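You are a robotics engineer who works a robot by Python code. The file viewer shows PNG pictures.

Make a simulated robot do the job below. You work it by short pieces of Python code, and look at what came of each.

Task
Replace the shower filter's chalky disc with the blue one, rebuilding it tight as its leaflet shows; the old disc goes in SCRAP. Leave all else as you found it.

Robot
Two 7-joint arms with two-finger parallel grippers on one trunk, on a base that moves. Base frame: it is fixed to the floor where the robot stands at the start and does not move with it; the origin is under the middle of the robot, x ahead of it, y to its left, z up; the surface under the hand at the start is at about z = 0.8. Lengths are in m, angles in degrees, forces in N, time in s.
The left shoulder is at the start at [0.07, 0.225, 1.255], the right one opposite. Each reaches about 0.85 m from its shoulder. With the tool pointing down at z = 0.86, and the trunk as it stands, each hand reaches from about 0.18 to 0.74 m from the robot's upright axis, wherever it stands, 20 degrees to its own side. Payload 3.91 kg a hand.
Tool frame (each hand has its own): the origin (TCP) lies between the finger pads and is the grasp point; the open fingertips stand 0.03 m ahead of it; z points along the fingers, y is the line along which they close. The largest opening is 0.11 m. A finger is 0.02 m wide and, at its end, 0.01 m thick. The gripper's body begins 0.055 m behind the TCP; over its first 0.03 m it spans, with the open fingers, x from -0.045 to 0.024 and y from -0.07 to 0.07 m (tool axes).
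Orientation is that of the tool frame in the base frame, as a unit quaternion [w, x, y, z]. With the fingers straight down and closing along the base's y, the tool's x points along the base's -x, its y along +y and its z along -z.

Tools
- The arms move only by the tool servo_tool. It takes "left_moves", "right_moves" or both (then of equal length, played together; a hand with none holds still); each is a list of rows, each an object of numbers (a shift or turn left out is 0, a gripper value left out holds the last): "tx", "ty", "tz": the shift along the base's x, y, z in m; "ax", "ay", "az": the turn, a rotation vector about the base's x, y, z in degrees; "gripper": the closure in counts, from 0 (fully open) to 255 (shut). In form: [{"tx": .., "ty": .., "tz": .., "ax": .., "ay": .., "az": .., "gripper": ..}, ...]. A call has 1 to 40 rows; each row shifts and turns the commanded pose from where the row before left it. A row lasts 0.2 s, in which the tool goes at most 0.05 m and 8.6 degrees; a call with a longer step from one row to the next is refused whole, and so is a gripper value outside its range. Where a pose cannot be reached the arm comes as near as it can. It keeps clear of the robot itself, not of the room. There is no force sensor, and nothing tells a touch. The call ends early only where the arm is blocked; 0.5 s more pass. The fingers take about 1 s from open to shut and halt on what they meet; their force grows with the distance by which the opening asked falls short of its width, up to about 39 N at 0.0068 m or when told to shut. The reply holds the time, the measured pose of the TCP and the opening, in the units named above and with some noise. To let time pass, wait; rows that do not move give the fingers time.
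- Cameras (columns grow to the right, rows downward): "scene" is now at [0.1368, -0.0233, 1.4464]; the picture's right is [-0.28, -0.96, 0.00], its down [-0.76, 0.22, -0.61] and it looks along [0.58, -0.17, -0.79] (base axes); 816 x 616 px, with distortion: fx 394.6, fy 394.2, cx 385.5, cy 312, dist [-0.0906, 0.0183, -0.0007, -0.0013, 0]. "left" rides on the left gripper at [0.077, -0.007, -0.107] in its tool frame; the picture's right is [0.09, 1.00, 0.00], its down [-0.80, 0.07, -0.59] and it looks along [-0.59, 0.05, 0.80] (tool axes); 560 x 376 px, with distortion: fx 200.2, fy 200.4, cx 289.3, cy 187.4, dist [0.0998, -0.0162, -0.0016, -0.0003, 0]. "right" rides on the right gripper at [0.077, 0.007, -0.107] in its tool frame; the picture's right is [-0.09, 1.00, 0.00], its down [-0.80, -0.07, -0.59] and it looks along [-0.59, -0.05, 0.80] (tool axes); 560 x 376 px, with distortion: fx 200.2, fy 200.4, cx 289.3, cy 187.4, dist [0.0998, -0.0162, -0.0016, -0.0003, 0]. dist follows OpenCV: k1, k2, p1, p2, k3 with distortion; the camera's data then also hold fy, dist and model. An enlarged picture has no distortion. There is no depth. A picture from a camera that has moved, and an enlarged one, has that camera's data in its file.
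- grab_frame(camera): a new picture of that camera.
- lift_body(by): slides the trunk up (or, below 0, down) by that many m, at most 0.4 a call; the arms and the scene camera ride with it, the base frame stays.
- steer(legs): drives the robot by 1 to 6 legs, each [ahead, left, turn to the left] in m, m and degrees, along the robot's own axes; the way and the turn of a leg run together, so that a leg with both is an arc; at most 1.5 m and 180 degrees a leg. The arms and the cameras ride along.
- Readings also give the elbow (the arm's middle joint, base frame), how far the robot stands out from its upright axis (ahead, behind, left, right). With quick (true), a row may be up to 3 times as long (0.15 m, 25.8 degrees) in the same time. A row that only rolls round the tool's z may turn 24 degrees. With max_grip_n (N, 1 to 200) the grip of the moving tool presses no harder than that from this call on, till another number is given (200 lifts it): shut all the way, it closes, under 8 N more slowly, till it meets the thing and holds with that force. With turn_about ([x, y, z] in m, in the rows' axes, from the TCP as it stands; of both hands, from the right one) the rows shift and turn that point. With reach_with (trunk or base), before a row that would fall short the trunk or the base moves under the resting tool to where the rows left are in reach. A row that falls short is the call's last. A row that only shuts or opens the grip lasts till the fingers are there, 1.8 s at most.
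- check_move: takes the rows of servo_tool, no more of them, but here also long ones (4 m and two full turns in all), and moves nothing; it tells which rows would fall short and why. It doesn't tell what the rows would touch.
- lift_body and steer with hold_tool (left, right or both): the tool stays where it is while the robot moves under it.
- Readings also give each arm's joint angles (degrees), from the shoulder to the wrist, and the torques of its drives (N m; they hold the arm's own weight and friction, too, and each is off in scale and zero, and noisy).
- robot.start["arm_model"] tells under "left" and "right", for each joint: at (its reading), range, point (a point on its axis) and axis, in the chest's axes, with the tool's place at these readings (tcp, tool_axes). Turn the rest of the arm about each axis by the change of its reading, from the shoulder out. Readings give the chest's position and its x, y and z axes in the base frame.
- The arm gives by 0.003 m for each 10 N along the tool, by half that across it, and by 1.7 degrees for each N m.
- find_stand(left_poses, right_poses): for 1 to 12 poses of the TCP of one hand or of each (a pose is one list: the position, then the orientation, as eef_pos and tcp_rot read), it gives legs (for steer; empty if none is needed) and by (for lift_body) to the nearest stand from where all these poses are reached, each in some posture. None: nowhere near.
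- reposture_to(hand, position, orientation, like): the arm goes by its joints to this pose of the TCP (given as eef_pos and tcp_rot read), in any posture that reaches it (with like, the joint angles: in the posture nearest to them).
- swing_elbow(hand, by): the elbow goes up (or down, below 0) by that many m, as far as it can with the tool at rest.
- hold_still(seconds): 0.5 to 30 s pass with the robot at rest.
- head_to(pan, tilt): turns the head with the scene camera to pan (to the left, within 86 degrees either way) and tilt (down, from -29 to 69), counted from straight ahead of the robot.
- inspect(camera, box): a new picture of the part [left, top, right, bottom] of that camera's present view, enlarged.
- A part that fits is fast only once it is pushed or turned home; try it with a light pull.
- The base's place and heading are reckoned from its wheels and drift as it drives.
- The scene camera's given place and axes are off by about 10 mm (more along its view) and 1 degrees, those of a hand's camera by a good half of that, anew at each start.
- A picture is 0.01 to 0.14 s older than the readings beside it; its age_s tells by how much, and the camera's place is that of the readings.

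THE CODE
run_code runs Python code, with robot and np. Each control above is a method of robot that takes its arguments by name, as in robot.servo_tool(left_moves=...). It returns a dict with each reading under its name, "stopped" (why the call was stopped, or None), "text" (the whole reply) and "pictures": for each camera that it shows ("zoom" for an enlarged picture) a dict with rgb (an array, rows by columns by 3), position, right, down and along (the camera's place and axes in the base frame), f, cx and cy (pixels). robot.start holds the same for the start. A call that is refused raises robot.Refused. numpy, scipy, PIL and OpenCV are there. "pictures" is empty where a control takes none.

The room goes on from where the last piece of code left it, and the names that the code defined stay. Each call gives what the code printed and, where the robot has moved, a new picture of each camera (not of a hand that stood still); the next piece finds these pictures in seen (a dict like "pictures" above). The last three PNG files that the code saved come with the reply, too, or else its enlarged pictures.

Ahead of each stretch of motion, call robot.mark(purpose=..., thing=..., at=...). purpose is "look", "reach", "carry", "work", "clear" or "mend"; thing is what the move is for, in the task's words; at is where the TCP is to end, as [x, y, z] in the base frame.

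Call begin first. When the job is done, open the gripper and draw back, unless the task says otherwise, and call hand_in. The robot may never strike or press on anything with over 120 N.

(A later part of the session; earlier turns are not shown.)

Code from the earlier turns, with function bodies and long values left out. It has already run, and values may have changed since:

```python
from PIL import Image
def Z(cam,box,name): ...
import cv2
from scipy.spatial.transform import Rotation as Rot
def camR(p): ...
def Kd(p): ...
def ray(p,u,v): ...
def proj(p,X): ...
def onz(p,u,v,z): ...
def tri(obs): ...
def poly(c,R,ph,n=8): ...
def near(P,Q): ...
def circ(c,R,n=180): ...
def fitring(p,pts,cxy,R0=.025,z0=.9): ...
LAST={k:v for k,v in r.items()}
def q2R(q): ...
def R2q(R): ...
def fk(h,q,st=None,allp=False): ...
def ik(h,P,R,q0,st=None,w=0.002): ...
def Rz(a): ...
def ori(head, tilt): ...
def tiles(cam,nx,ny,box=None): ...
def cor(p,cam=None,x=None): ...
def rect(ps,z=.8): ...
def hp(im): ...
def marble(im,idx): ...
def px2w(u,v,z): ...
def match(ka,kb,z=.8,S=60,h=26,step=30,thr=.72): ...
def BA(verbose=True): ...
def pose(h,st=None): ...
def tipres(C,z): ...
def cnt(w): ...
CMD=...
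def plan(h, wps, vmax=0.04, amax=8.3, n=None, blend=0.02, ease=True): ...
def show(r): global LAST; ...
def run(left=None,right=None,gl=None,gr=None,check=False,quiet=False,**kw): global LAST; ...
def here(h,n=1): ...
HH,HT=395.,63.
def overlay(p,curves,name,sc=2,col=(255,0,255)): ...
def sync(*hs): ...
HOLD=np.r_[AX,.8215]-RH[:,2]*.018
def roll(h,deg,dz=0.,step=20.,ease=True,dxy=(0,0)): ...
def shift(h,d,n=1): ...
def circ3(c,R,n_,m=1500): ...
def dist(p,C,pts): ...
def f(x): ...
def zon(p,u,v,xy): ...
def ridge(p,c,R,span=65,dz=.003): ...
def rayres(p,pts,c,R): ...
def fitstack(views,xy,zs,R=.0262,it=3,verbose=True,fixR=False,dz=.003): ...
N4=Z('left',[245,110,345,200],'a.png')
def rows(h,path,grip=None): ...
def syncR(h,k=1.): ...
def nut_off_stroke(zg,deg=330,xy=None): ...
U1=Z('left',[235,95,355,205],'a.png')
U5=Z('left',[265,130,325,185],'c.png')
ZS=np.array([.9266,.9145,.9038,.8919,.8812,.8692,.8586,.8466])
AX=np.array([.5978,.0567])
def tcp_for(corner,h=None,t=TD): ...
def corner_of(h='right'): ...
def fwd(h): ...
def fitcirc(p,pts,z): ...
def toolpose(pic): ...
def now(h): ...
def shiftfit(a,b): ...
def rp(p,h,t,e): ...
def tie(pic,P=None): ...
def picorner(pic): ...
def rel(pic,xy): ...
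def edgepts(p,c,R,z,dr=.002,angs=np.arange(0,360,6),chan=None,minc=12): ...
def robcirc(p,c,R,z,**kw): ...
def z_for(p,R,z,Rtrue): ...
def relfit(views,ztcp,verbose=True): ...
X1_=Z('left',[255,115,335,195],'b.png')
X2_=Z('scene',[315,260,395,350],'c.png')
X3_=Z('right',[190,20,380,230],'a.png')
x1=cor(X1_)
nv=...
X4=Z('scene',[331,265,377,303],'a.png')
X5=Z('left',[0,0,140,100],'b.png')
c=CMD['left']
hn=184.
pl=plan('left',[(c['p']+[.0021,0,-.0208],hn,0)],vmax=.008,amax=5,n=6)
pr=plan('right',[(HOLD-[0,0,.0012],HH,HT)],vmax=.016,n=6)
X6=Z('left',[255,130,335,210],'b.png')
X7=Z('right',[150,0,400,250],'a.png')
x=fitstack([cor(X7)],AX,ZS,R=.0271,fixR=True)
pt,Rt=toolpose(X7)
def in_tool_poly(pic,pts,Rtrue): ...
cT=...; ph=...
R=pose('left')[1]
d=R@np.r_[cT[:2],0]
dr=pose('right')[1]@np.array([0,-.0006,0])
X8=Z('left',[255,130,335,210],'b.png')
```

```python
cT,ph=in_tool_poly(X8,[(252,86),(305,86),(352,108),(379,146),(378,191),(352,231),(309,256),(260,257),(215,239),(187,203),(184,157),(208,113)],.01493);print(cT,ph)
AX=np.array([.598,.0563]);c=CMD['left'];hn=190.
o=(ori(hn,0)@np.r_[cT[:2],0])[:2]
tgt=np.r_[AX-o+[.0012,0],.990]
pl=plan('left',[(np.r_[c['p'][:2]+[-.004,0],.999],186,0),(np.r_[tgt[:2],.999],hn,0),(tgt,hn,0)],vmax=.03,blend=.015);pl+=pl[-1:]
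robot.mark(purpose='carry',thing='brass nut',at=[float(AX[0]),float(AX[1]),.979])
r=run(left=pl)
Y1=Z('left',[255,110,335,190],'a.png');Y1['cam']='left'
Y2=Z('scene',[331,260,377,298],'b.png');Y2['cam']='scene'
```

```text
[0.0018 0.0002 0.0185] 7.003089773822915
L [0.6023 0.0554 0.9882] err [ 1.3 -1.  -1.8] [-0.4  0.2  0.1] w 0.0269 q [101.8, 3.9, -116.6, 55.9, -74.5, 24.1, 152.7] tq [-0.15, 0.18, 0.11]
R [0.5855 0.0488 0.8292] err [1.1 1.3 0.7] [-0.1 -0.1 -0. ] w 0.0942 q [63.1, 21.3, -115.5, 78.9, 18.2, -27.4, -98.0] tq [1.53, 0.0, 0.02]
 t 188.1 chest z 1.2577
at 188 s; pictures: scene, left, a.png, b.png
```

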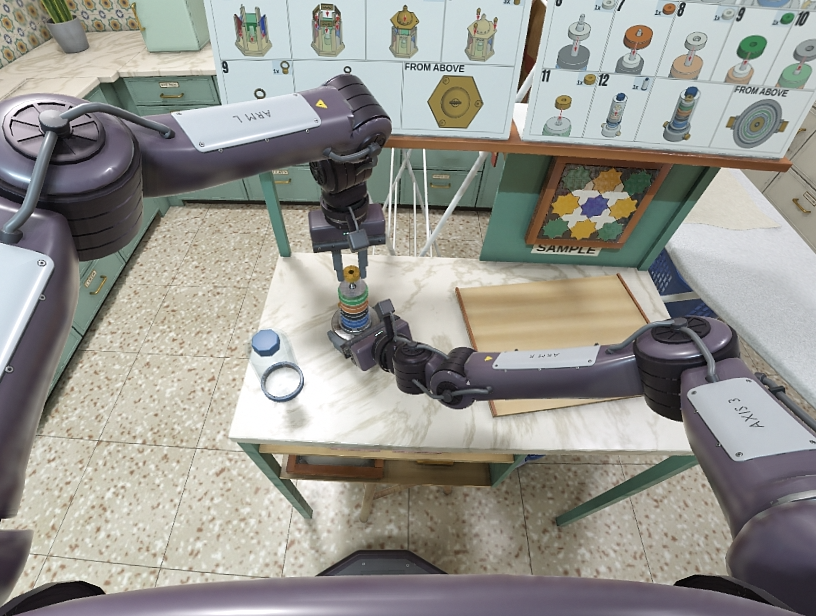

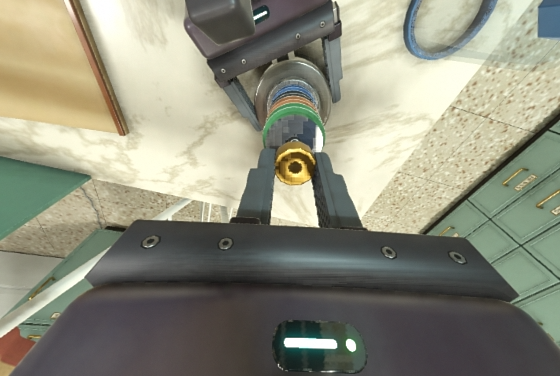

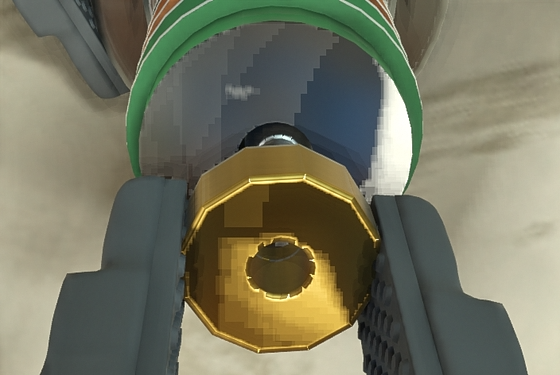

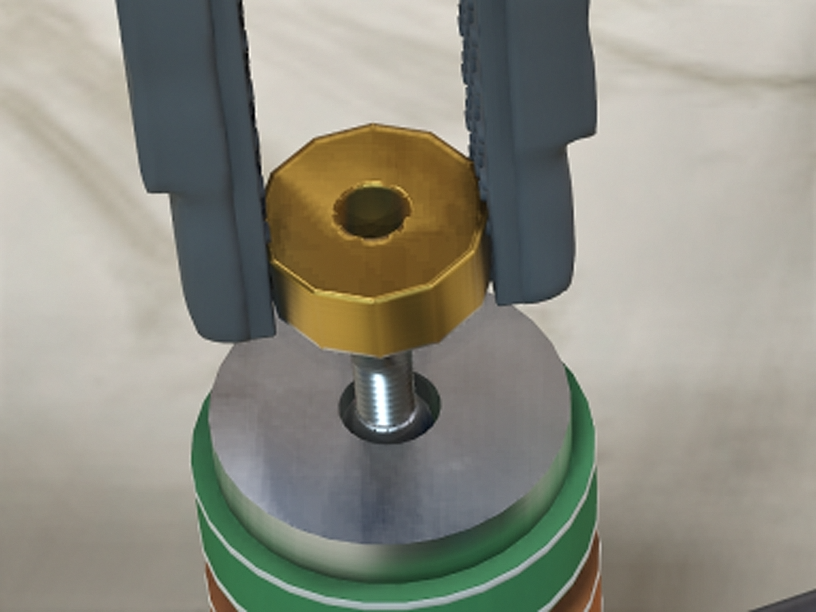

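```python
x4,y2,y1=cor(X4),cor(Y2),cor(Y1);pt,Rt=toolpose(Y1);print(pt,pose('left')[0])
tipS=onz(x4,382,270,.9486)
for zt in(.0190,.0207):
    ztop=pose('left')[0][2]-zt
    nS=onz(y2,372,211,ztop);o,d=ray(y1,280.5,267);o2=Rt.T@(o-pt);d2=Rt.T@d;nT=o2+d2*(zt-o2[2])/d2[2];nL=pt+Rt@nT
    print(zt,'scene: rod-nut',((tipS-nS)*1000).round(1),'nut in tool',nT,'nut left',nL)
# fingertip midpoint in the scene picture as a check of the scene-to-hand offset
P,R=pose('left');print(proj(y2,[P+R@np.array([.0098,s*.0138,.0298]) for s in(1,-1)]))
Y3=Z('left',[240,70,350,180],'c.png');Y3['cam']='left';y3=cor(Y3)
xg=fitstack([y3],AX,ZS[:4],R=.0271,fixR=True);xs_=fitstack([x4],AX,ZS[:2],R=.0271,fixR=True)
dzL=pt[2]-P[2]
print('rod shoulder, left cam',onz(y1,277,137,.9345+dzL)[:2]-.0046*fwd(190),'green',xg[:2],xg[3]-dzL)
print('scene: green at z .9266',fitstack([x4],AX,ZS[:2],R=.0271,fixR=True)[:4],onz(x4,394,538,.9266)[:2]+[.0271,0],'tip',tipS)
overlay(y1,[circ(np.r_[nL[:2],.9345+dzL],.0042,40),circ(np.r_[nL[:2],.9486+dzL],.0028,30),circ(nL,.0045,30),circ(np.r_[nL[:2],.9266+dzL],.0271,90)],'a.png')
```

```text
[0.6002 0.0564 0.9888] [0.6023 0.0554 0.9882]
0.019 scene: rod-nut [ -3.5   0.1 -20.6] nut in tool [0.0018 0.0001 0.019 ] nut left [0.5984 0.056  0.9698]
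0.0207 scene: rod-nut [ -5.1  -0.1 -18.9] nut in tool [0.0008 0.0002 0.0207] nut left [0.5993 0.0564 0.9681]
[[290.4797 338.3782]
 [503.9872 310.578 ]]
xy [0.5974 0.0555] R 0.0271 z [0.9259 0.9138 0.903  0.8909] n [68] med 0.12
xy [0.6012 0.0566] R 0.0271 z [0.9238 0.9117] n [54] med 0.1
rod shoulder, left cam [0.5977 0.0556] green [0.5974 0.0555] 0.9252733995585067
xy [0.6012 0.0566] R 0.0271 z [0.9238 0.9117] n [54] med 0.1
scene: green at z .9266 [0.6012 0.0566 0.0271 0.9238] [0.5987 0.055 ] tip [0.5988 0.0567 0.9486]
at 188 s; pictures: c.png, a.png
```

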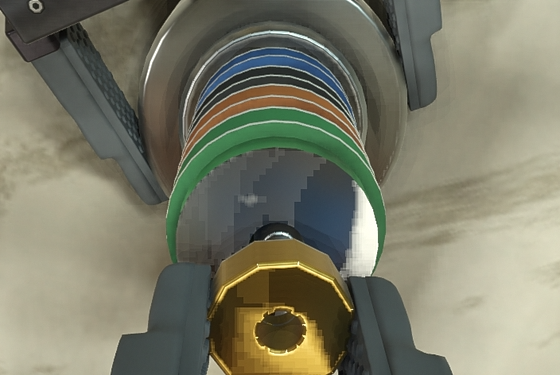

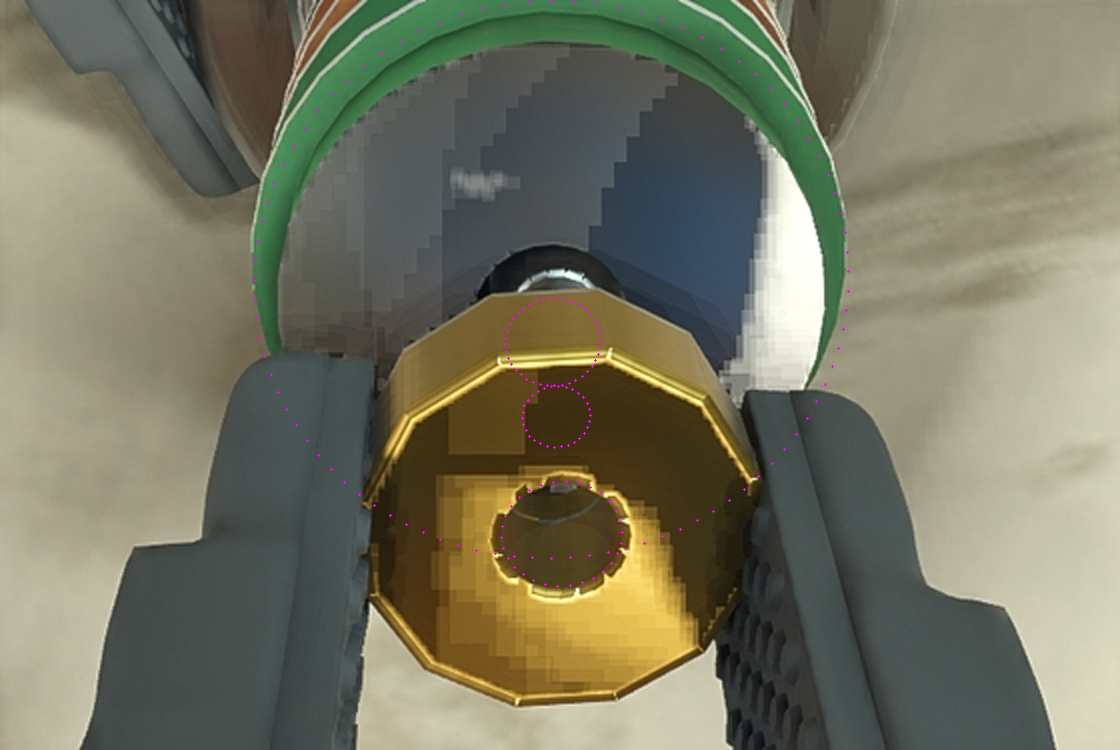

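```python
u1,u5=cor(U1),cor(U5)
xg0=fitstack([u1],AX,ZS[:4],R=.0271,fixR=True)
ztip0=xg0[3]+(.9486-.9266);t0=onz(u5,268,193,ztip0);s0_=onz(u5,268.5,115,ztip0-.0145);h0_=onz(u5,268.5,86,ztip0-.014)
print('then: tip',t0,'shoulder edge-tip',(s0_-t0)*1000,'green-tip',(xg0[:2]-t0[:2])*1000)
ztip=xg[3]+(.9486-.9266);s1_=onz(y1,277.5,137,ztip-.0145);rod=s1_-(s0_-t0);print('now rod',rod,'green-rod',(xg[:2]-rod[:2])*1000)
for zt in(.019,.020,.0207):
    o,d=ray(y1,280.5,267);o2=Rt.T@(o-pt);d2=Rt.T@d;nL=pt+Rt@(o2+d2*(zt-o2[2])/d2[2]);print(zt,'left',((rod-nL)*1000).round(1),'scene',((onz(y2,382,340,.9486)-onz(y2,372,211,.9486+nL[2]-rod[2]))*1000).round(1))
print(in_tool_poly(Y1,[(251,178),(306,176),(353,200),(380,240),(379,285),(353,325),(309,349),(259,352),(214,334),(185,297),(182,251),(205,207)],.01493))
print(in_tool_poly(X8,[(252,86),(305,86),(352,108),(379,146),(378,191),(352,231),(309,256),(260,257),(215,239),(187,203),(184,157),(208,113)],.01493))
Z('left',[275,145,315,187],'a.png')
```

```text
xy [0.5977 0.0568] R 0.0271 z [0.9234 0.9111 0.9002 0.8879] n [72] med 0.2
then: tip [0.5994 0.0573 0.9454] shoulder edge-tip [ -3.3566  -0.4397 -14.5   ] green-tip [-1.631  -0.4202]
now rod [0.5972 0.0555 0.9479] green-rod [ 0.2097 -0.0104]
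0.019 left [ -1.1  -0.5 -21.9] scene [ -2.3  -0.1 -21.9]
0.02 left [ -1.7  -0.7 -20.9] scene [ -3.3  -0.2 -20.9]
0.0207 left [ -2.1  -0.8 -20.2] scene [ -3.9  -0.3 -20.2]
(array([0.0023, 0.0001, 0.0176]), np.float64(6.8629708416505695))
(array([0.0018, 0.0002, 0.0185]), np.float64(7.003089773822915))
at 188 s; pictures: a.png
```

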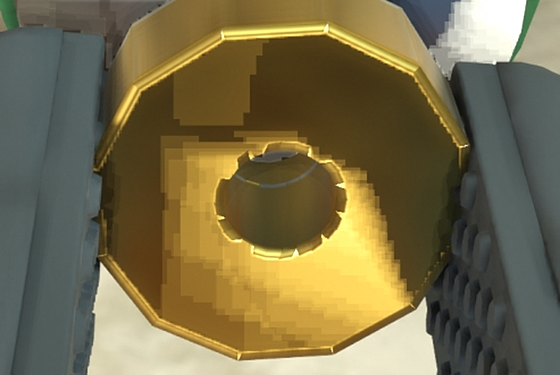

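```python
c=CMD['left'];p0=c['p']+[-.0013,-.0004,0];z0=pose('left')[0][2]
r=run(left=[(p0+[0,0,-z],hn,0) for z in(.002,.006,.009,.012,.0145,.0145)]);print('down',(z0-pose('left')[0][2])*1000,LAST['left_joint torques'])
Y4=Z('left',[255,120,335,200],'a.png');Y4['cam']='left'
Y5=Z('scene',[331,260,377,298],'b.png');Y5['cam']='scene'
```

```text
L [0.6022 0.0567 0.9733] err [ 2.5  0.7 -2.2] [-0.   0.1  0.1] w 0.0272 q [100.2, 4.0, -116.7, 56.0, -73.5, 22.7, 153.1] tq [-0.02, 0.53, 0.13]
R [0.5855 0.0488 0.8292] err [1.1 1.3 0.7] [-0.1 -0.1 -0. ] w 0.094 q [63.1, 21.4, -115.4, 79.0, 18.1, -27.4, -98.0] tq [1.61, 0.33, 0.0]
 t 189.4 chest z 1.2584
down 14.899999999999913 [17.99, 2.5, 7.98, -0.81, -0.02, 0.53, 0.13]
at 189 s; pictures: scene, left, a.png, b.png
```

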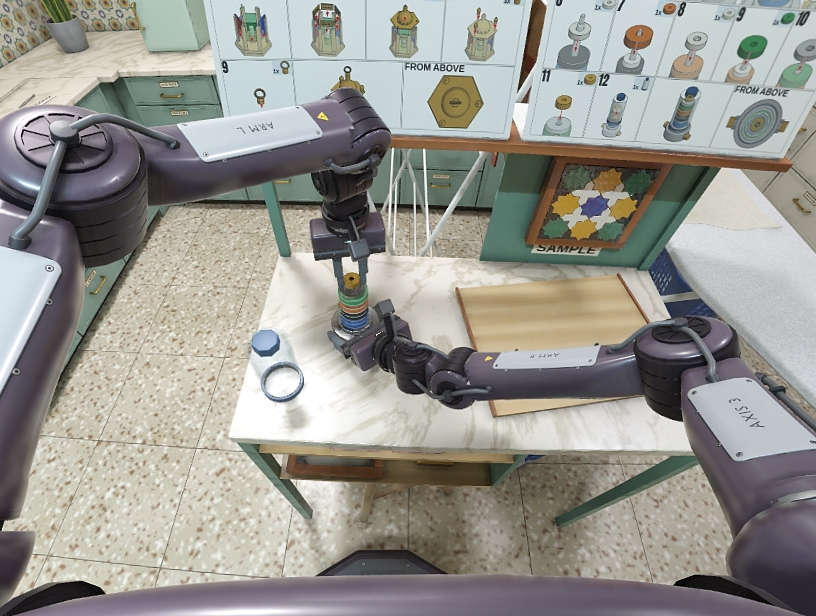

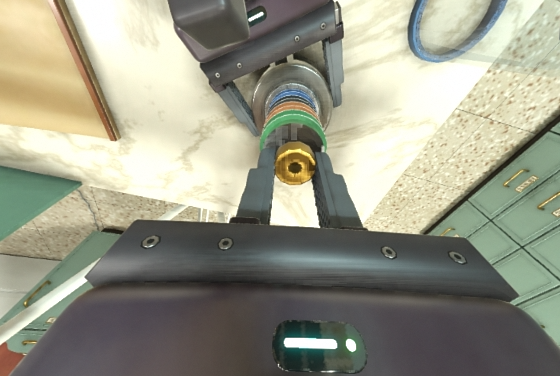

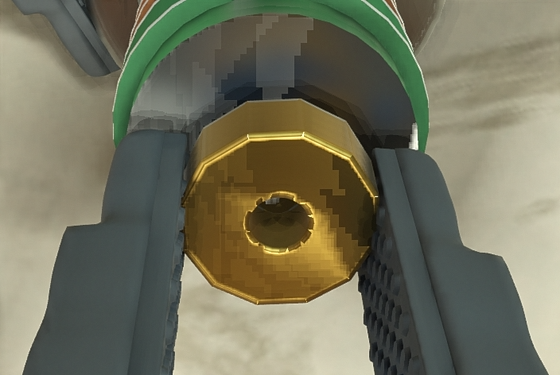

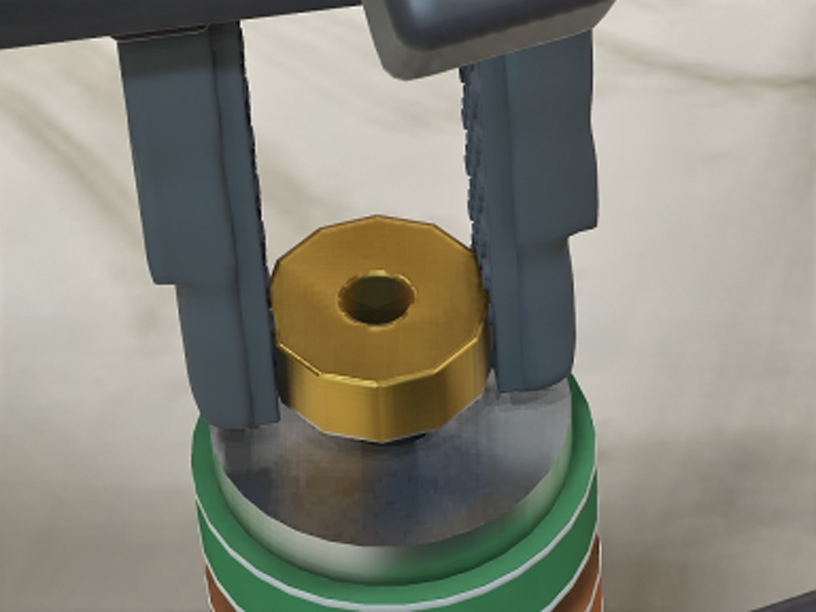

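```python
def roll_about(h,deg,ecc,dz=0.,step=20.,dxy=(0,0),lead=()):
    c=CMD[h];ax_=c['p']+ori(c['h'],0)@np.r_[ecc,0];sg=np.sign(deg)
    a=list(np.cumsum(lead));rest=abs(deg)-(a[-1] if a else 0);m=max(1,int(np.ceil(rest/step+.5)));w=np.ones(m);w[-1]=.5
    a+=list((a[-1] if a else 0)+np.cumsum(w)/w.sum()*rest)
    return [(ax_-ori(c['h']+sg*x,0)@np.r_[ecc,0]+np.array([dxy[0],dxy[1],dz])*x/abs(deg),c['h']+sg*x,0) for x in a]
robot.mark(purpose='work',thing='brass nut (screw on)',at=[.598,.056,.968])
r=run(left=shift('left',[0,0,-.0012],1)+[(p-[0,0,.0012],h,t) for p,h,t in roll_about('left',-326,[.0018,0],dz=-.0012,step=18,lead=(6,12),dxy=(.0003,.0005))]);print(LAST['left_joint torques'])
Y4=Z('left',[255,120,335,200],'a.png');Y4['cam']='left'
Y5=Z('scene',[331,260,377,298],'b.png');Y5['cam']='scene'
```

```text
L [0.6006 0.0584 0.9734] err [1.1 1.  0.3] [-0.1  0.2 -0.1] w 0.0268 q [109.5, 0.1, -136.3, 63.6, -54.5, 36.9, -158.7] tq [0.4, 0.07, 0.09]
R [0.5855 0.0487 0.8291] err [1.1 1.2 0.6] [-0.2 -0.1 -0.2] w 0.094 q [63.0, 21.2, -115.4, 78.6, 18.1, -27.3, -97.9] tq [1.92, 0.33, -0.08]
 t 193.9 chest z 1.2594
[16.37, 3.21, 5.11, -3.49, 0.4, 0.07, 0.09]
at 194 s; pictures: scene, left, a.png, b.png
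```

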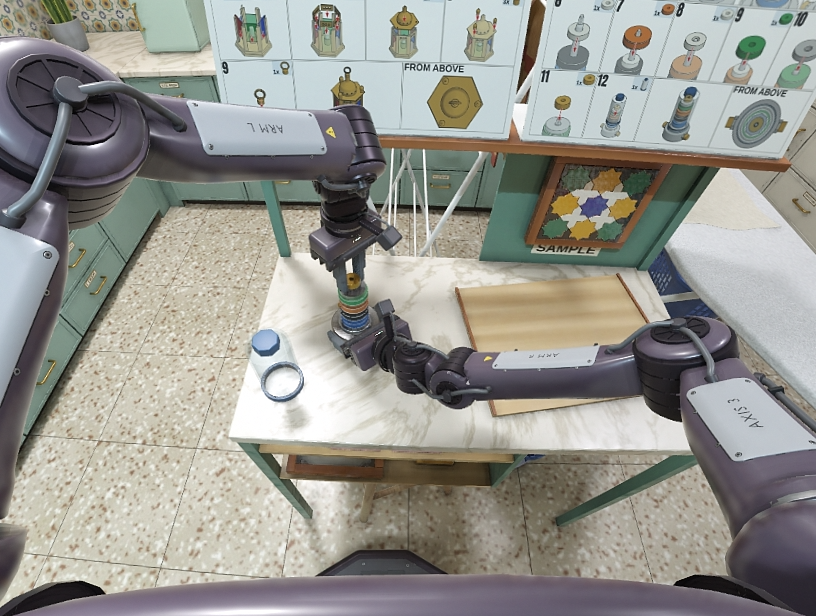

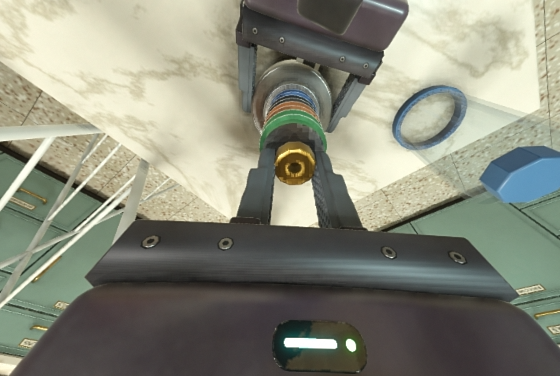

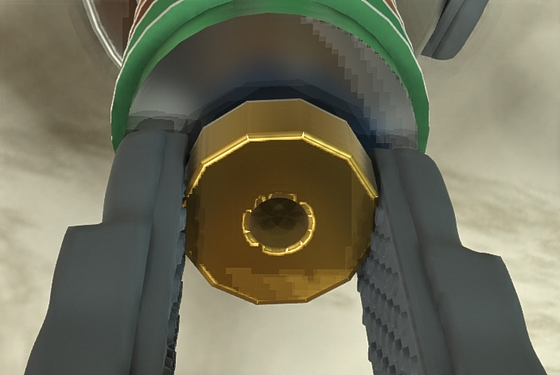

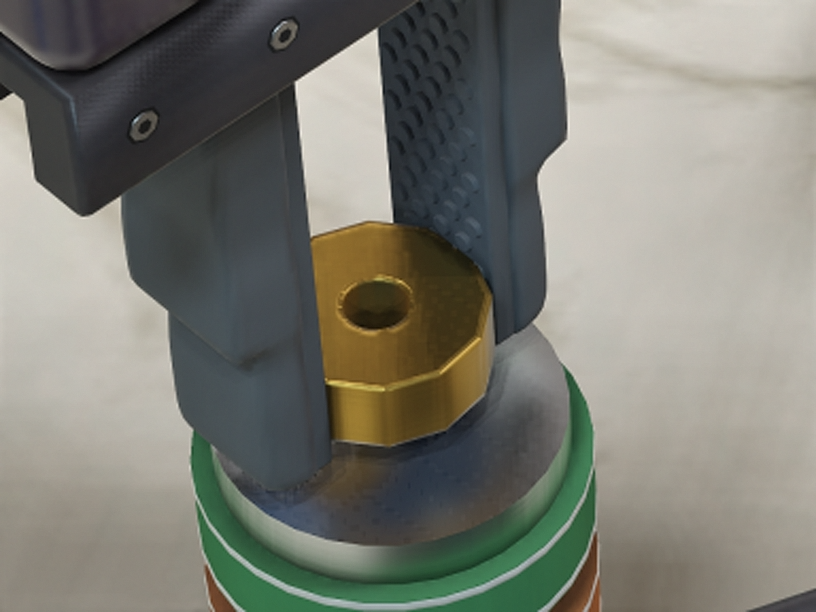

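```python
AXL=np.array([.5993,.0566])
def regrip(hto,zg,wopen,axy,lift=.0012):
    c=CMD['left']
    run(left=[(c['p']+[0,0,lift],c['h'],0)],gl={0:cnt(wopen)},quiet=True)
    c=CMD['left'];p=pose('left')[0]
    run(left=roll('left',hto-c['h'],dz=(zg-p[2]),dxy=(axy-p[:2]),step=23.5),quiet=True)
    p=pose('left')[0];d=np.r_[axy,zg]-p
    d=np.where(np.abs(d)>.001,d*.6,0)
    r=run(left=shift('left',d,1)*(2 if d.any() else 1),gl={1 if d.any() else 0:255},quiet=True);print('gripped',pose('left')[0],r['left_grip_width'])
def nutpics():
    global Y4,Y5
    Y4=Z('left',[255,125,335,205],'a.png');Y4['cam']='left'
    Y5=Z('scene',[331,260,377,298],'b.png');Y5['cam']='scene'
for zg in(.973,.972):
    regrip(194,zg,.042,AXL)
    r=run(left=roll('left',-330,dz=-.0013,step=22));print(LAST['left_joint torques'])
nutpics()
```

```text
gripped [0.5992 0.0563 0.9726] 0.0285
L [0.5997 0.0575 0.9715] err [ 0.5  1.4 -1.7] [-0.   0.1 -0.3] w 0.0284 q [109.8, -0.3, -137.2, 64.1, -53.3, 37.3, -157.8] tq [0.59, 0.21, 0.06]
R [0.5855 0.0487 0.8291] err [1.1 1.2 0.6] [-0.  -0.4 -0.3] w 0.094 q [63.0, 21.2, -115.5, 78.6, 18.3, -27.3, -97.9] tq [1.72, 0.45, -0.04]
 t 202.7 chest z 1.2586
[16.89, 1.7, 6.51, -3.67, 0.59, 0.21, 0.06]
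gripped [0.5992 0.0567 0.9715] 0.0286
L [0.5994 0.0567 0.9717] err [ 1.4 -0.8  0.1] [-0.2 -0.1 -0.3] w 0.0285 q [108.5, 1.0, -134.1, 63.7, -56.5, 34.8, -160.1] tq [-0.24, 0.18, 0.08]
R [0.5855 0.0487 0.8292] err [1.1 1.2 0.7] [-0.2 -0.1 -0.1] w 0.094 q [63.1, 21.2, -115.5, 78.7, 18.2, -27.3, -98.0] tq [1.57, 0.13, 0.07]
 t 211.6 chest z 1.2579
[17.07, 4.11, 5.07, -2.35, -0.24, 0.18, 0.08]
at 212 s; pictures: scene, a.png, b.png
```

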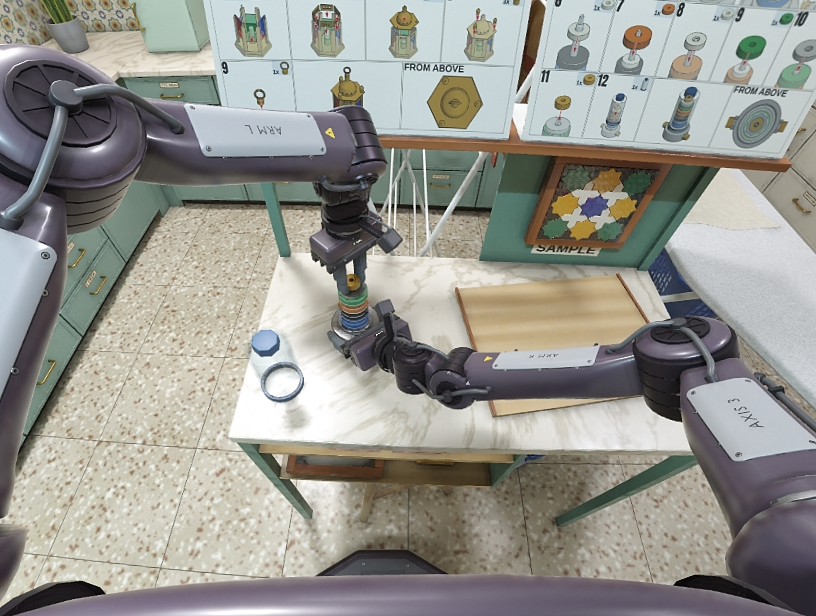

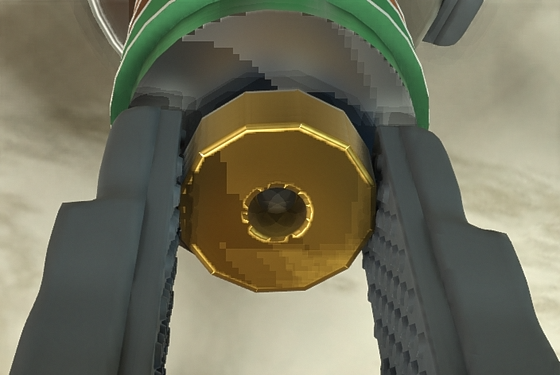

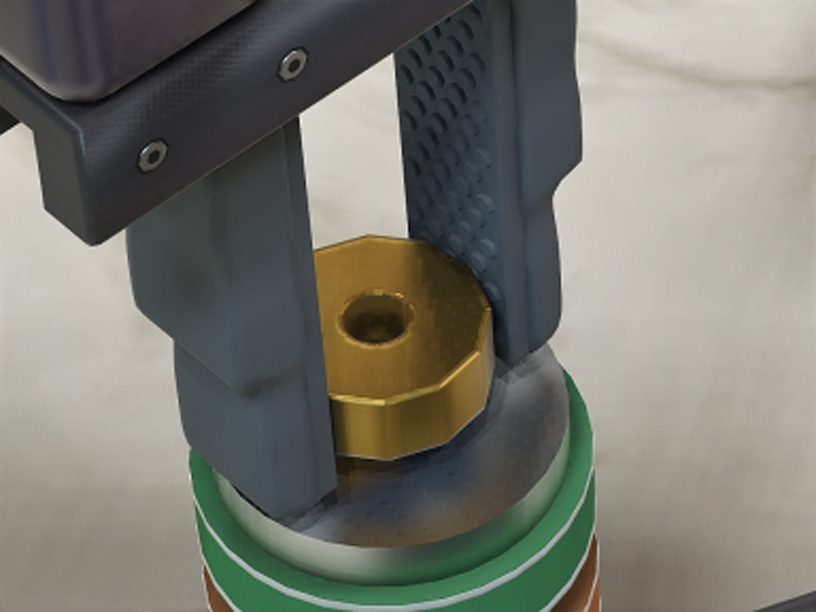

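```python
regrip(194,.9712,.042,AXL)
r=run(left=roll('left',-330,dz=-.001,step=20));print(LAST['left_joint torques'])
nutpics()
```

```text
gripped [0.5985 0.0564 0.973 ] 0.0269
L [0.5971 0.0555 0.9706] err [-0.8 -0.3 -1.8] [-0.1  0.1 -0.1] w 0.0269 q [109.1, 0.5, -135.1, 63.8, -55.5, 35.9, -159.0] tq [0.53, 0.25, 0.08]
R [0.5855 0.0487 0.8292] err [1.1 1.2 0.7] [-0.  -0.3 -0.1] w 0.094 q [63.2, 21.4, -115.4, 79.0, 18.1, -27.4, -97.9] tq [1.89, 0.18, -0.1]
 t 220.8 chest z 1.2564
[16.88, 3.11, 6.48, -2.76, 0.53, 0.25, 0.08]
at 221 s; pictures: scene, a.png, b.png
```

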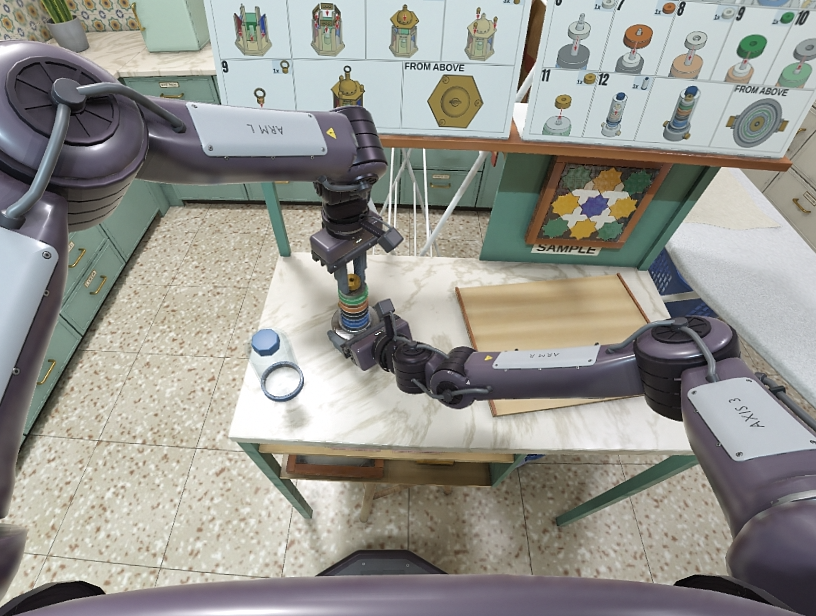

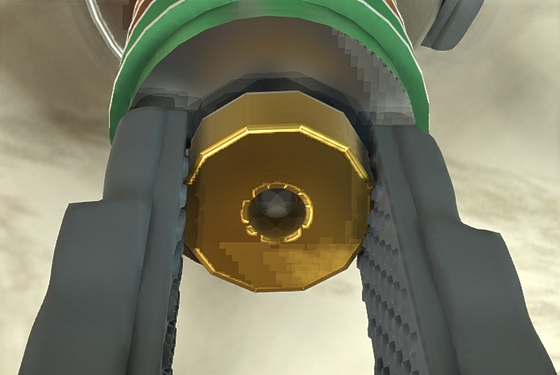

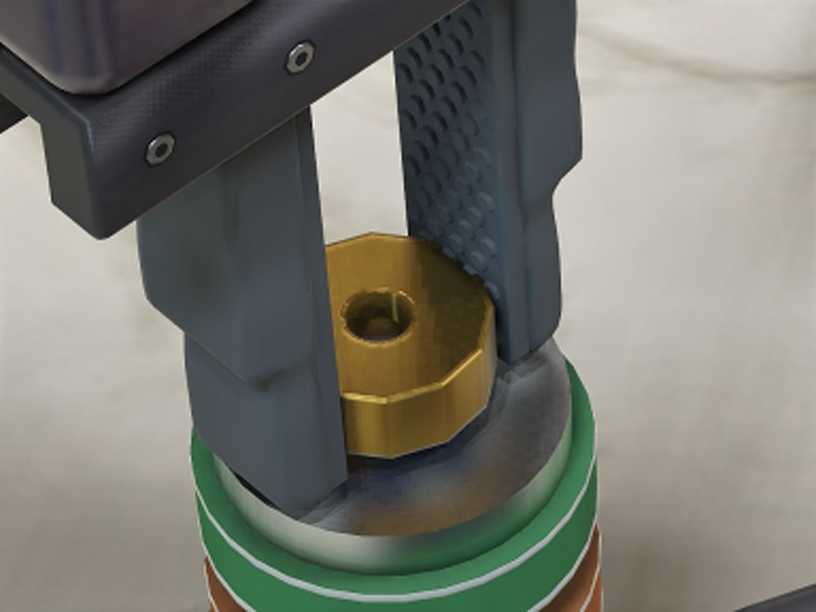

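```python
regrip(194,.971,.042,np.array([.5985,.0562]))
def zerr(h='left'):
    c=CMD[h];return np.degrees(Rot.from_matrix(pose(h)[1]@ori(c['h'],c['t']).T).as_rotvec())[2]
def tighten(first,step,maxdeg,lim,pitch):
    tot=0;d=first
    while tot<maxdeg:
        r=run(left=roll('left',-d,dz=-pitch*d/360,step=15 if d>30 else 8),quiet=True);tot+=d
        tq=r['left_joint torques'][6];print(tot,'tq7',tq,'zerr',round(zerr(),2),'w',r['left_grip_width'],'z',r['left_eef_pos'][2],'R zerr',round(zerr('right'),2),r['right_grip_width'],r['stopped'])
        if tq<-lim or r['stopped']: break
        d=step
    return tot
Y6=Z('left',[255,125,335,205],'c.png');Y6['cam']='left'
tot=tighten(90,24,186,.2,.00125)
nutpics()
```

```text
gripped [0.5988 0.0565 0.972 ] 0.0285
90 tq7 0.15 zerr -0.35 w 0.0285 z 0.9711 R zerr -0.13 0.094 None
114 tq7 0.11 zerr -0.3 w 0.0285 z 0.971 R zerr -0.21 0.094 None
138 tq7 0.04 zerr -0.31 w 0.0285 z 0.9716 R zerr -0.1 0.094 None
162 tq7 0.05 zerr 0.05 w 0.0284 z 0.9716 R zerr -0.1 0.094 None
186 tq7 0.13 zerr -0.2 w 0.0284 z 0.9715 R zerr -0.1 0.094 None
at 233 s; pictures: scene, left, c.png, a.png, b.png
```

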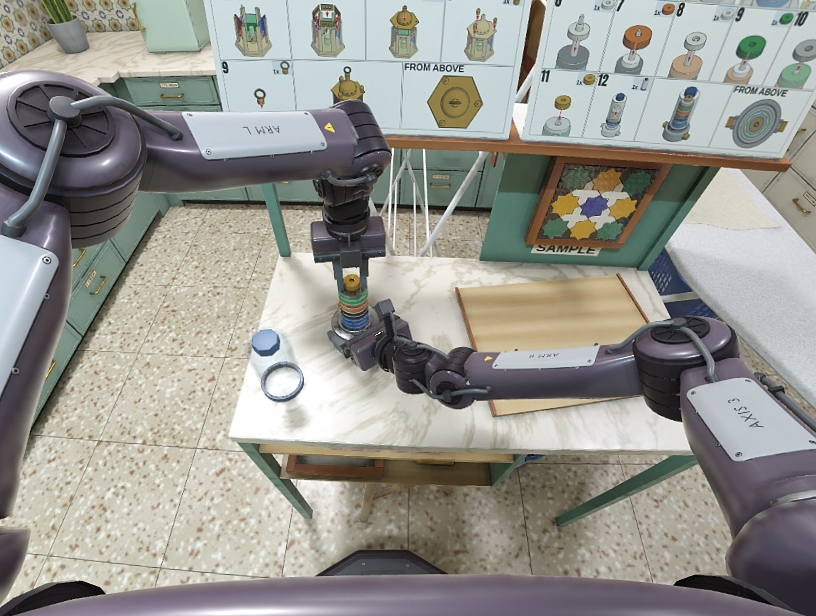

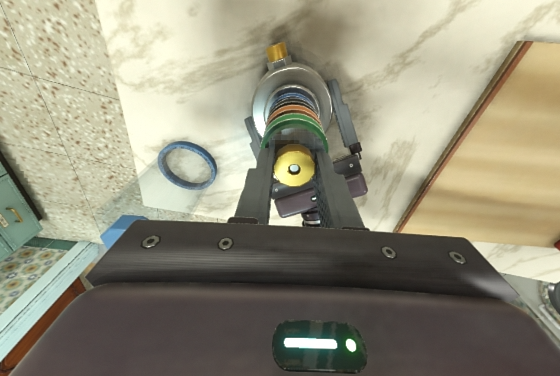

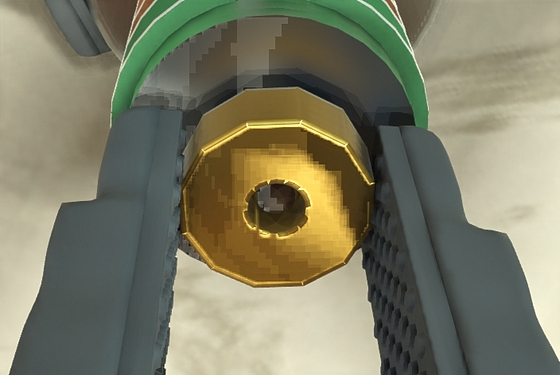

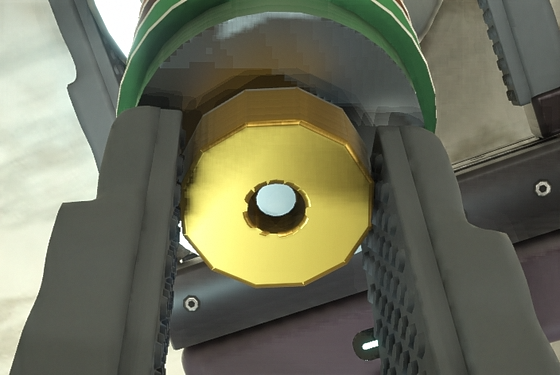

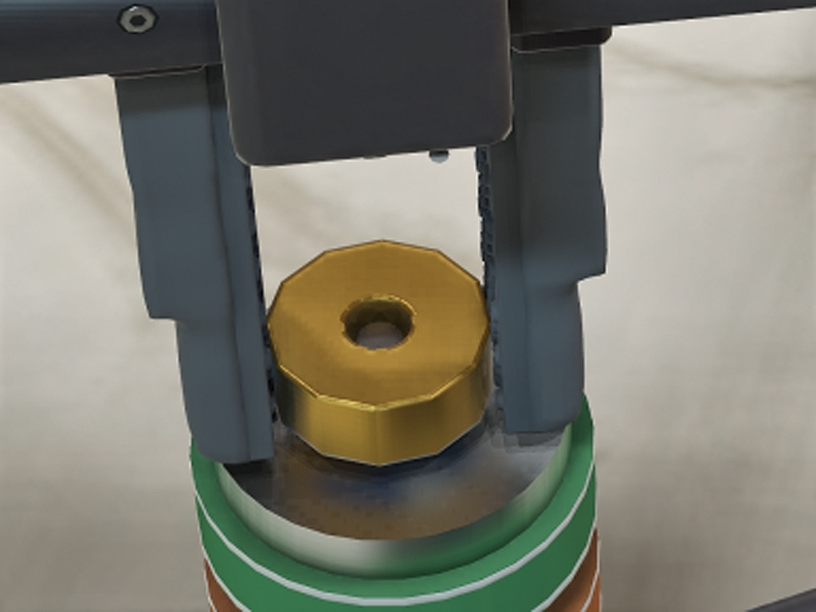

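```python
tot2=tighten(24,24,144,.12,.00125)
nutpics()
```

```text
24 tq7 0.07 zerr 0.02 w 0.0284 z 0.9705 R zerr -0.29 0.094 None
48 tq7 0.06 zerr -0.35 w 0.0284 z 0.9704 R zerr -0.1 0.094 None
72 tq7 0.06 zerr 0.09 w 0.0284 z 0.9712 R zerr -0.16 0.094 None
96 tq7 0.12 zerr 0.11 w 0.0284 z 0.971 R zerr 0.13 0.094 None
120 tq7 0.16 zerr -0.17 w 0.0284 z 0.9709 R zerr 0.05 0.094 None
144 tq7 0.1 zerr -0.06 w 0.0284 z 0.9708 R zerr 0.05 0.094 None
at 240 s; pictures: scene, left, a.png, b.png
```

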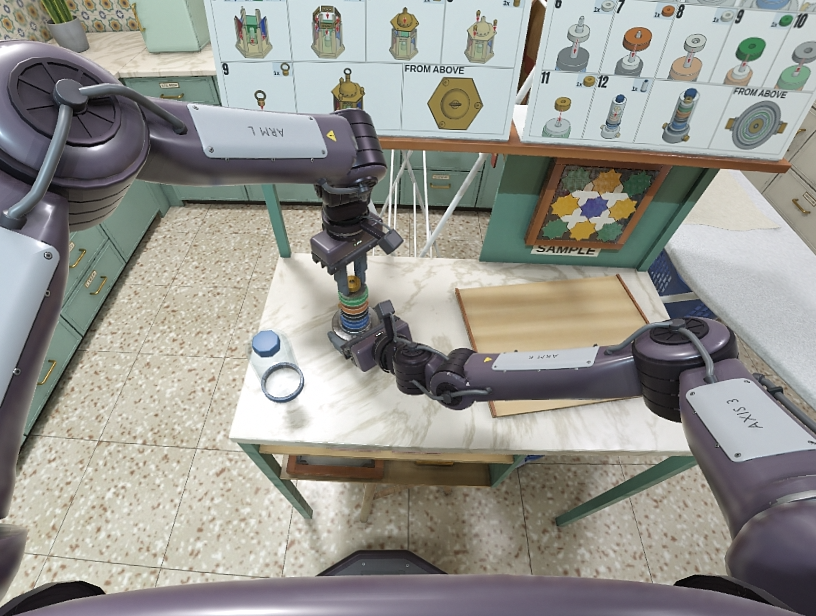

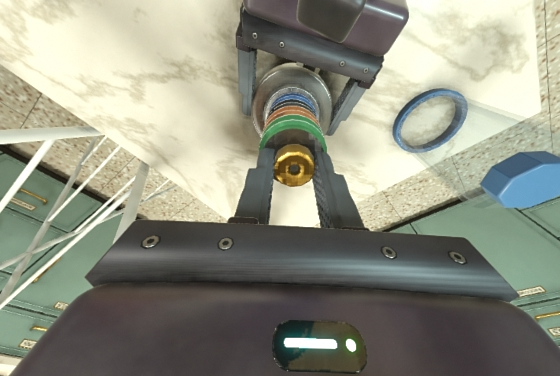

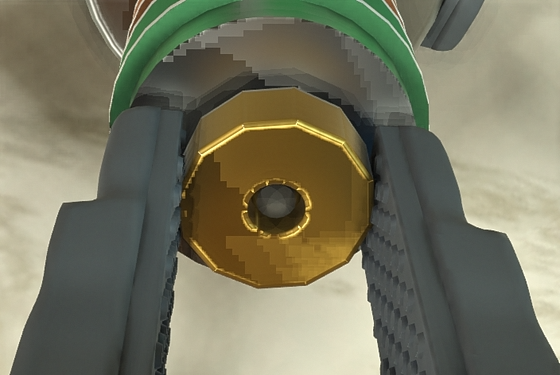

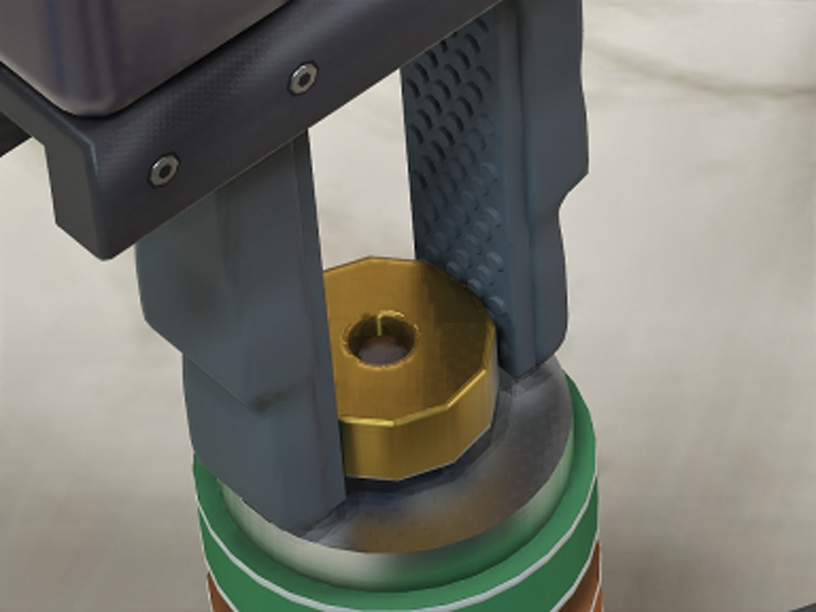

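```python
Z('left',[278,155,312,183],'a.png')
Z('scene',[660,78,712,130],'b.png')
Image.fromarray(cv2.resize(N4['rgb'][150:240,200:330],None,fx=6,fy=6,interpolation=cv2.INTER_CUBIC)).save('c.png')
```

```text
at 240 s; pictures: a.png, b.png, c.png
```

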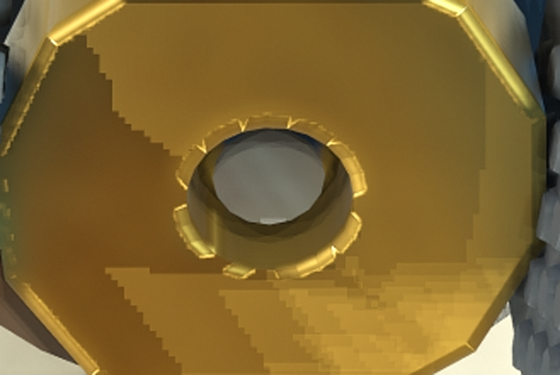

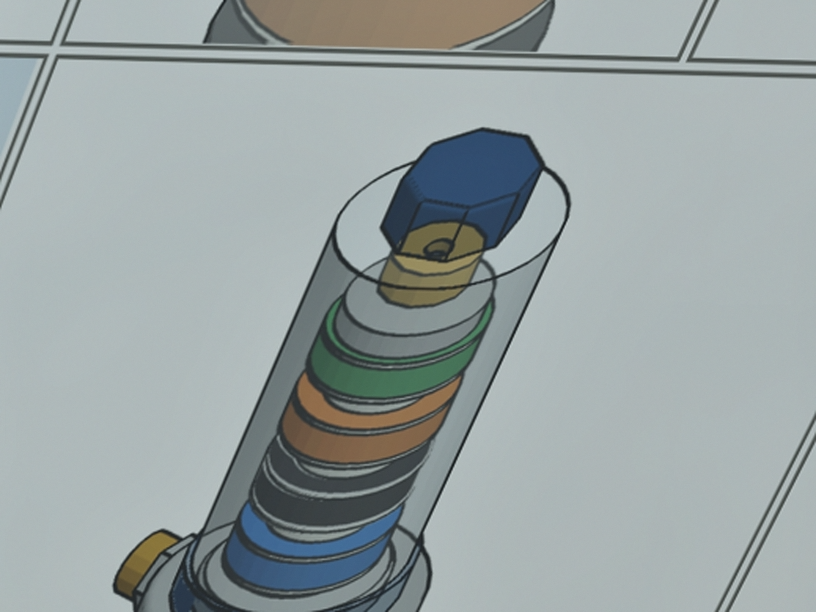

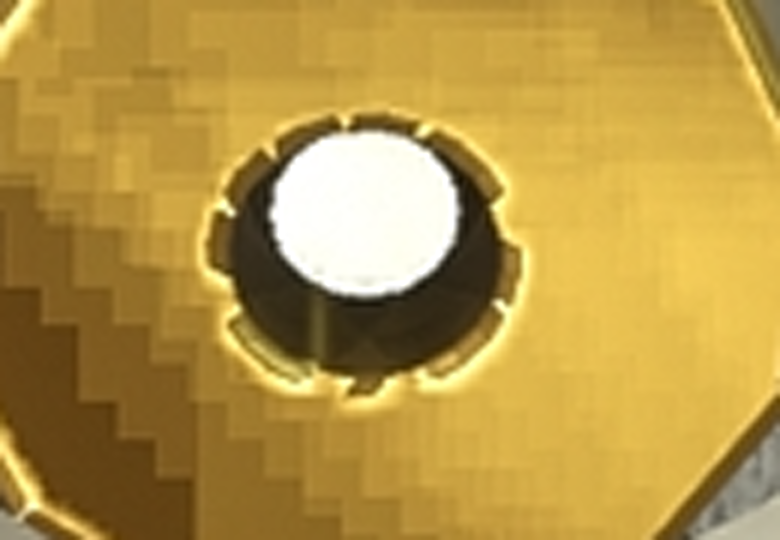

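```python
regrip(194,.9705,.042,np.array([.5988,.0564]))
Y6=Z('left',[255,125,335,205],'c.png');Y6['cam']='left'
tot3=tighten(30,30,330,.12,.00125)
nutpics();Z('left',[278,155,312,183],'d.png')
```

```text
gripped [0.6002 0.0565 0.9698] 0.0285
30 tq7 0.15 zerr -0.1 w 0.0285 z 0.9689 R zerr -0.28 0.094 None
60 tq7 0.06 zerr 0.1 w 0.0285 z 0.9689 R zerr -0.0 0.094 None
90 tq7 0.07 zerr -0.03 w 0.0285 z 0.969 R zerr -0.1 0.094 None
120 tq7 0.11 zerr 0.15 w 0.0285 z 0.9687 R zerr -0.02 0.094 None
150 tq7 0.05 zerr -0.1 w 0.0285 z 0.9693 R zerr -0.18 0.094 None
180 tq7 -0.13 zerr 0.82 w 0.0285 z 0.969 R zerr -0.38 0.094 None
at 253 s; pictures: scene, left, a.png, b.png, d.png
```

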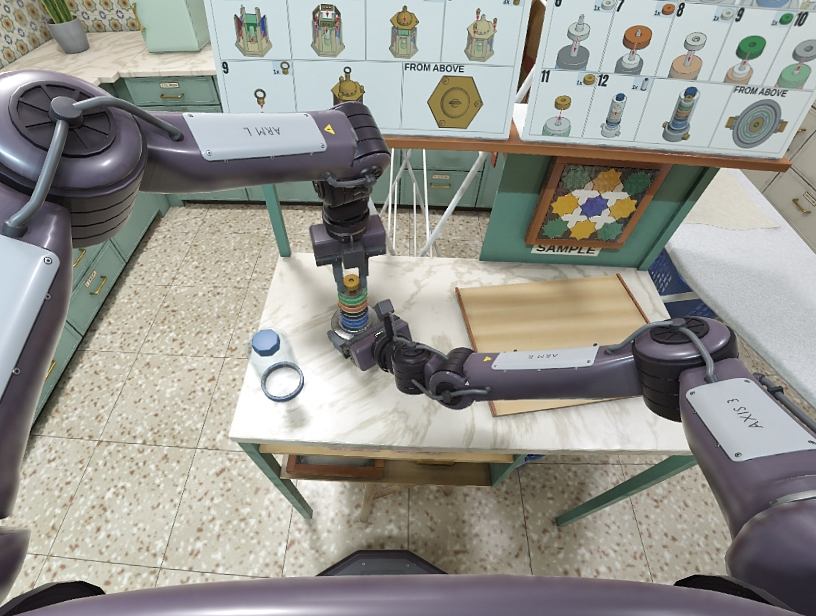

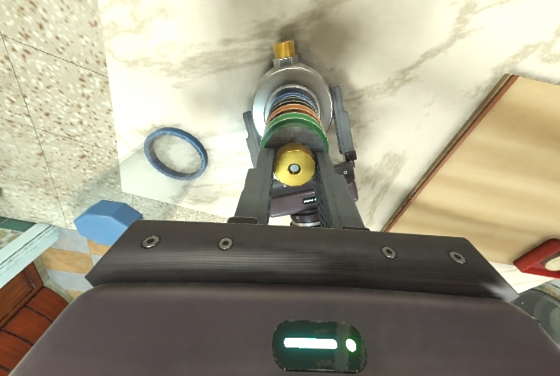

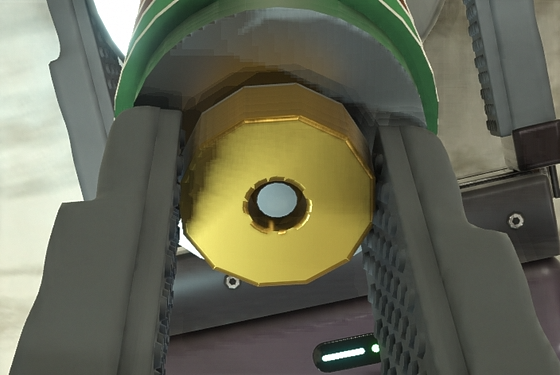

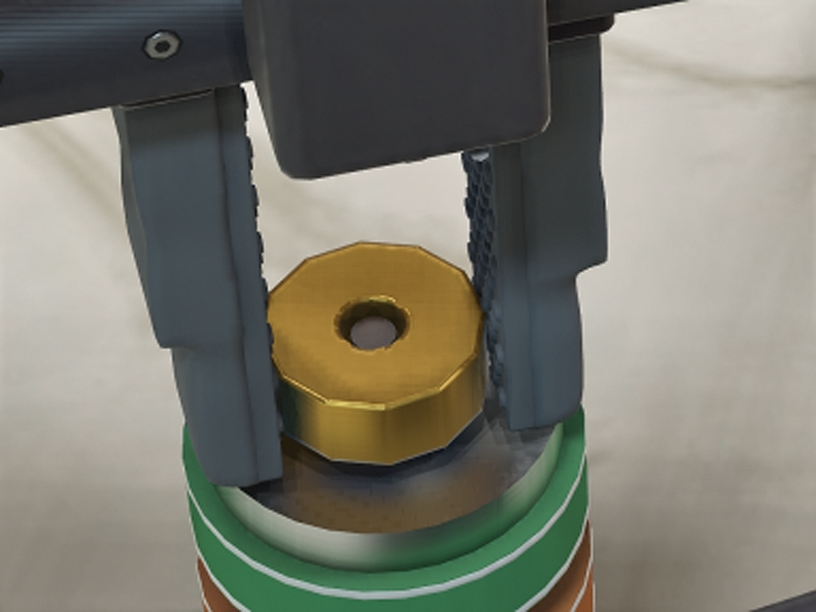

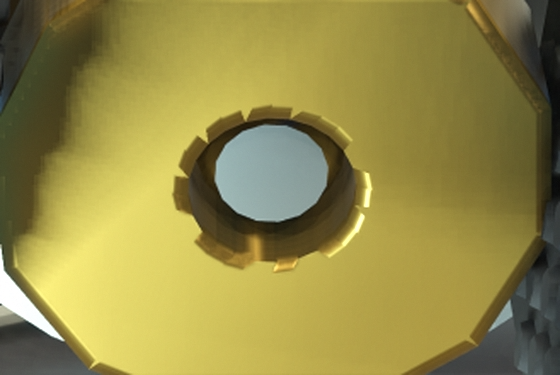

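```python
r=run(left=roll('left',-14,step=5),quiet=True);show(r);print('zerr',zerr())
nutpics();Z('right',[150,100,400,260],'c.png')
```

```text
L [0.5993 0.0558 0.9691] err [ 0.6 -0.9 -1.8] [ 0.  -0.1  0.6] w 0.0287 q [105.6, 2.3, -127.9, 61.3, -63.2, 30.6, -28.2] tq [-0.21, -0.11, -0.08]
R [0.5854 0.0491 0.8292] err [1.  1.6 0.7] [ 0.  -0.2 -0.7] w 0.094 q [63.2, 21.4, -115.3, 79.2, 18.2, -28.0, -97.9] tq [1.7, -0.11, -0.12]
 t 254.4 chest z 1.2546
zerr 0.5729528295740614
at 254 s; pictures: scene, left, a.png, b.png, c.png
```

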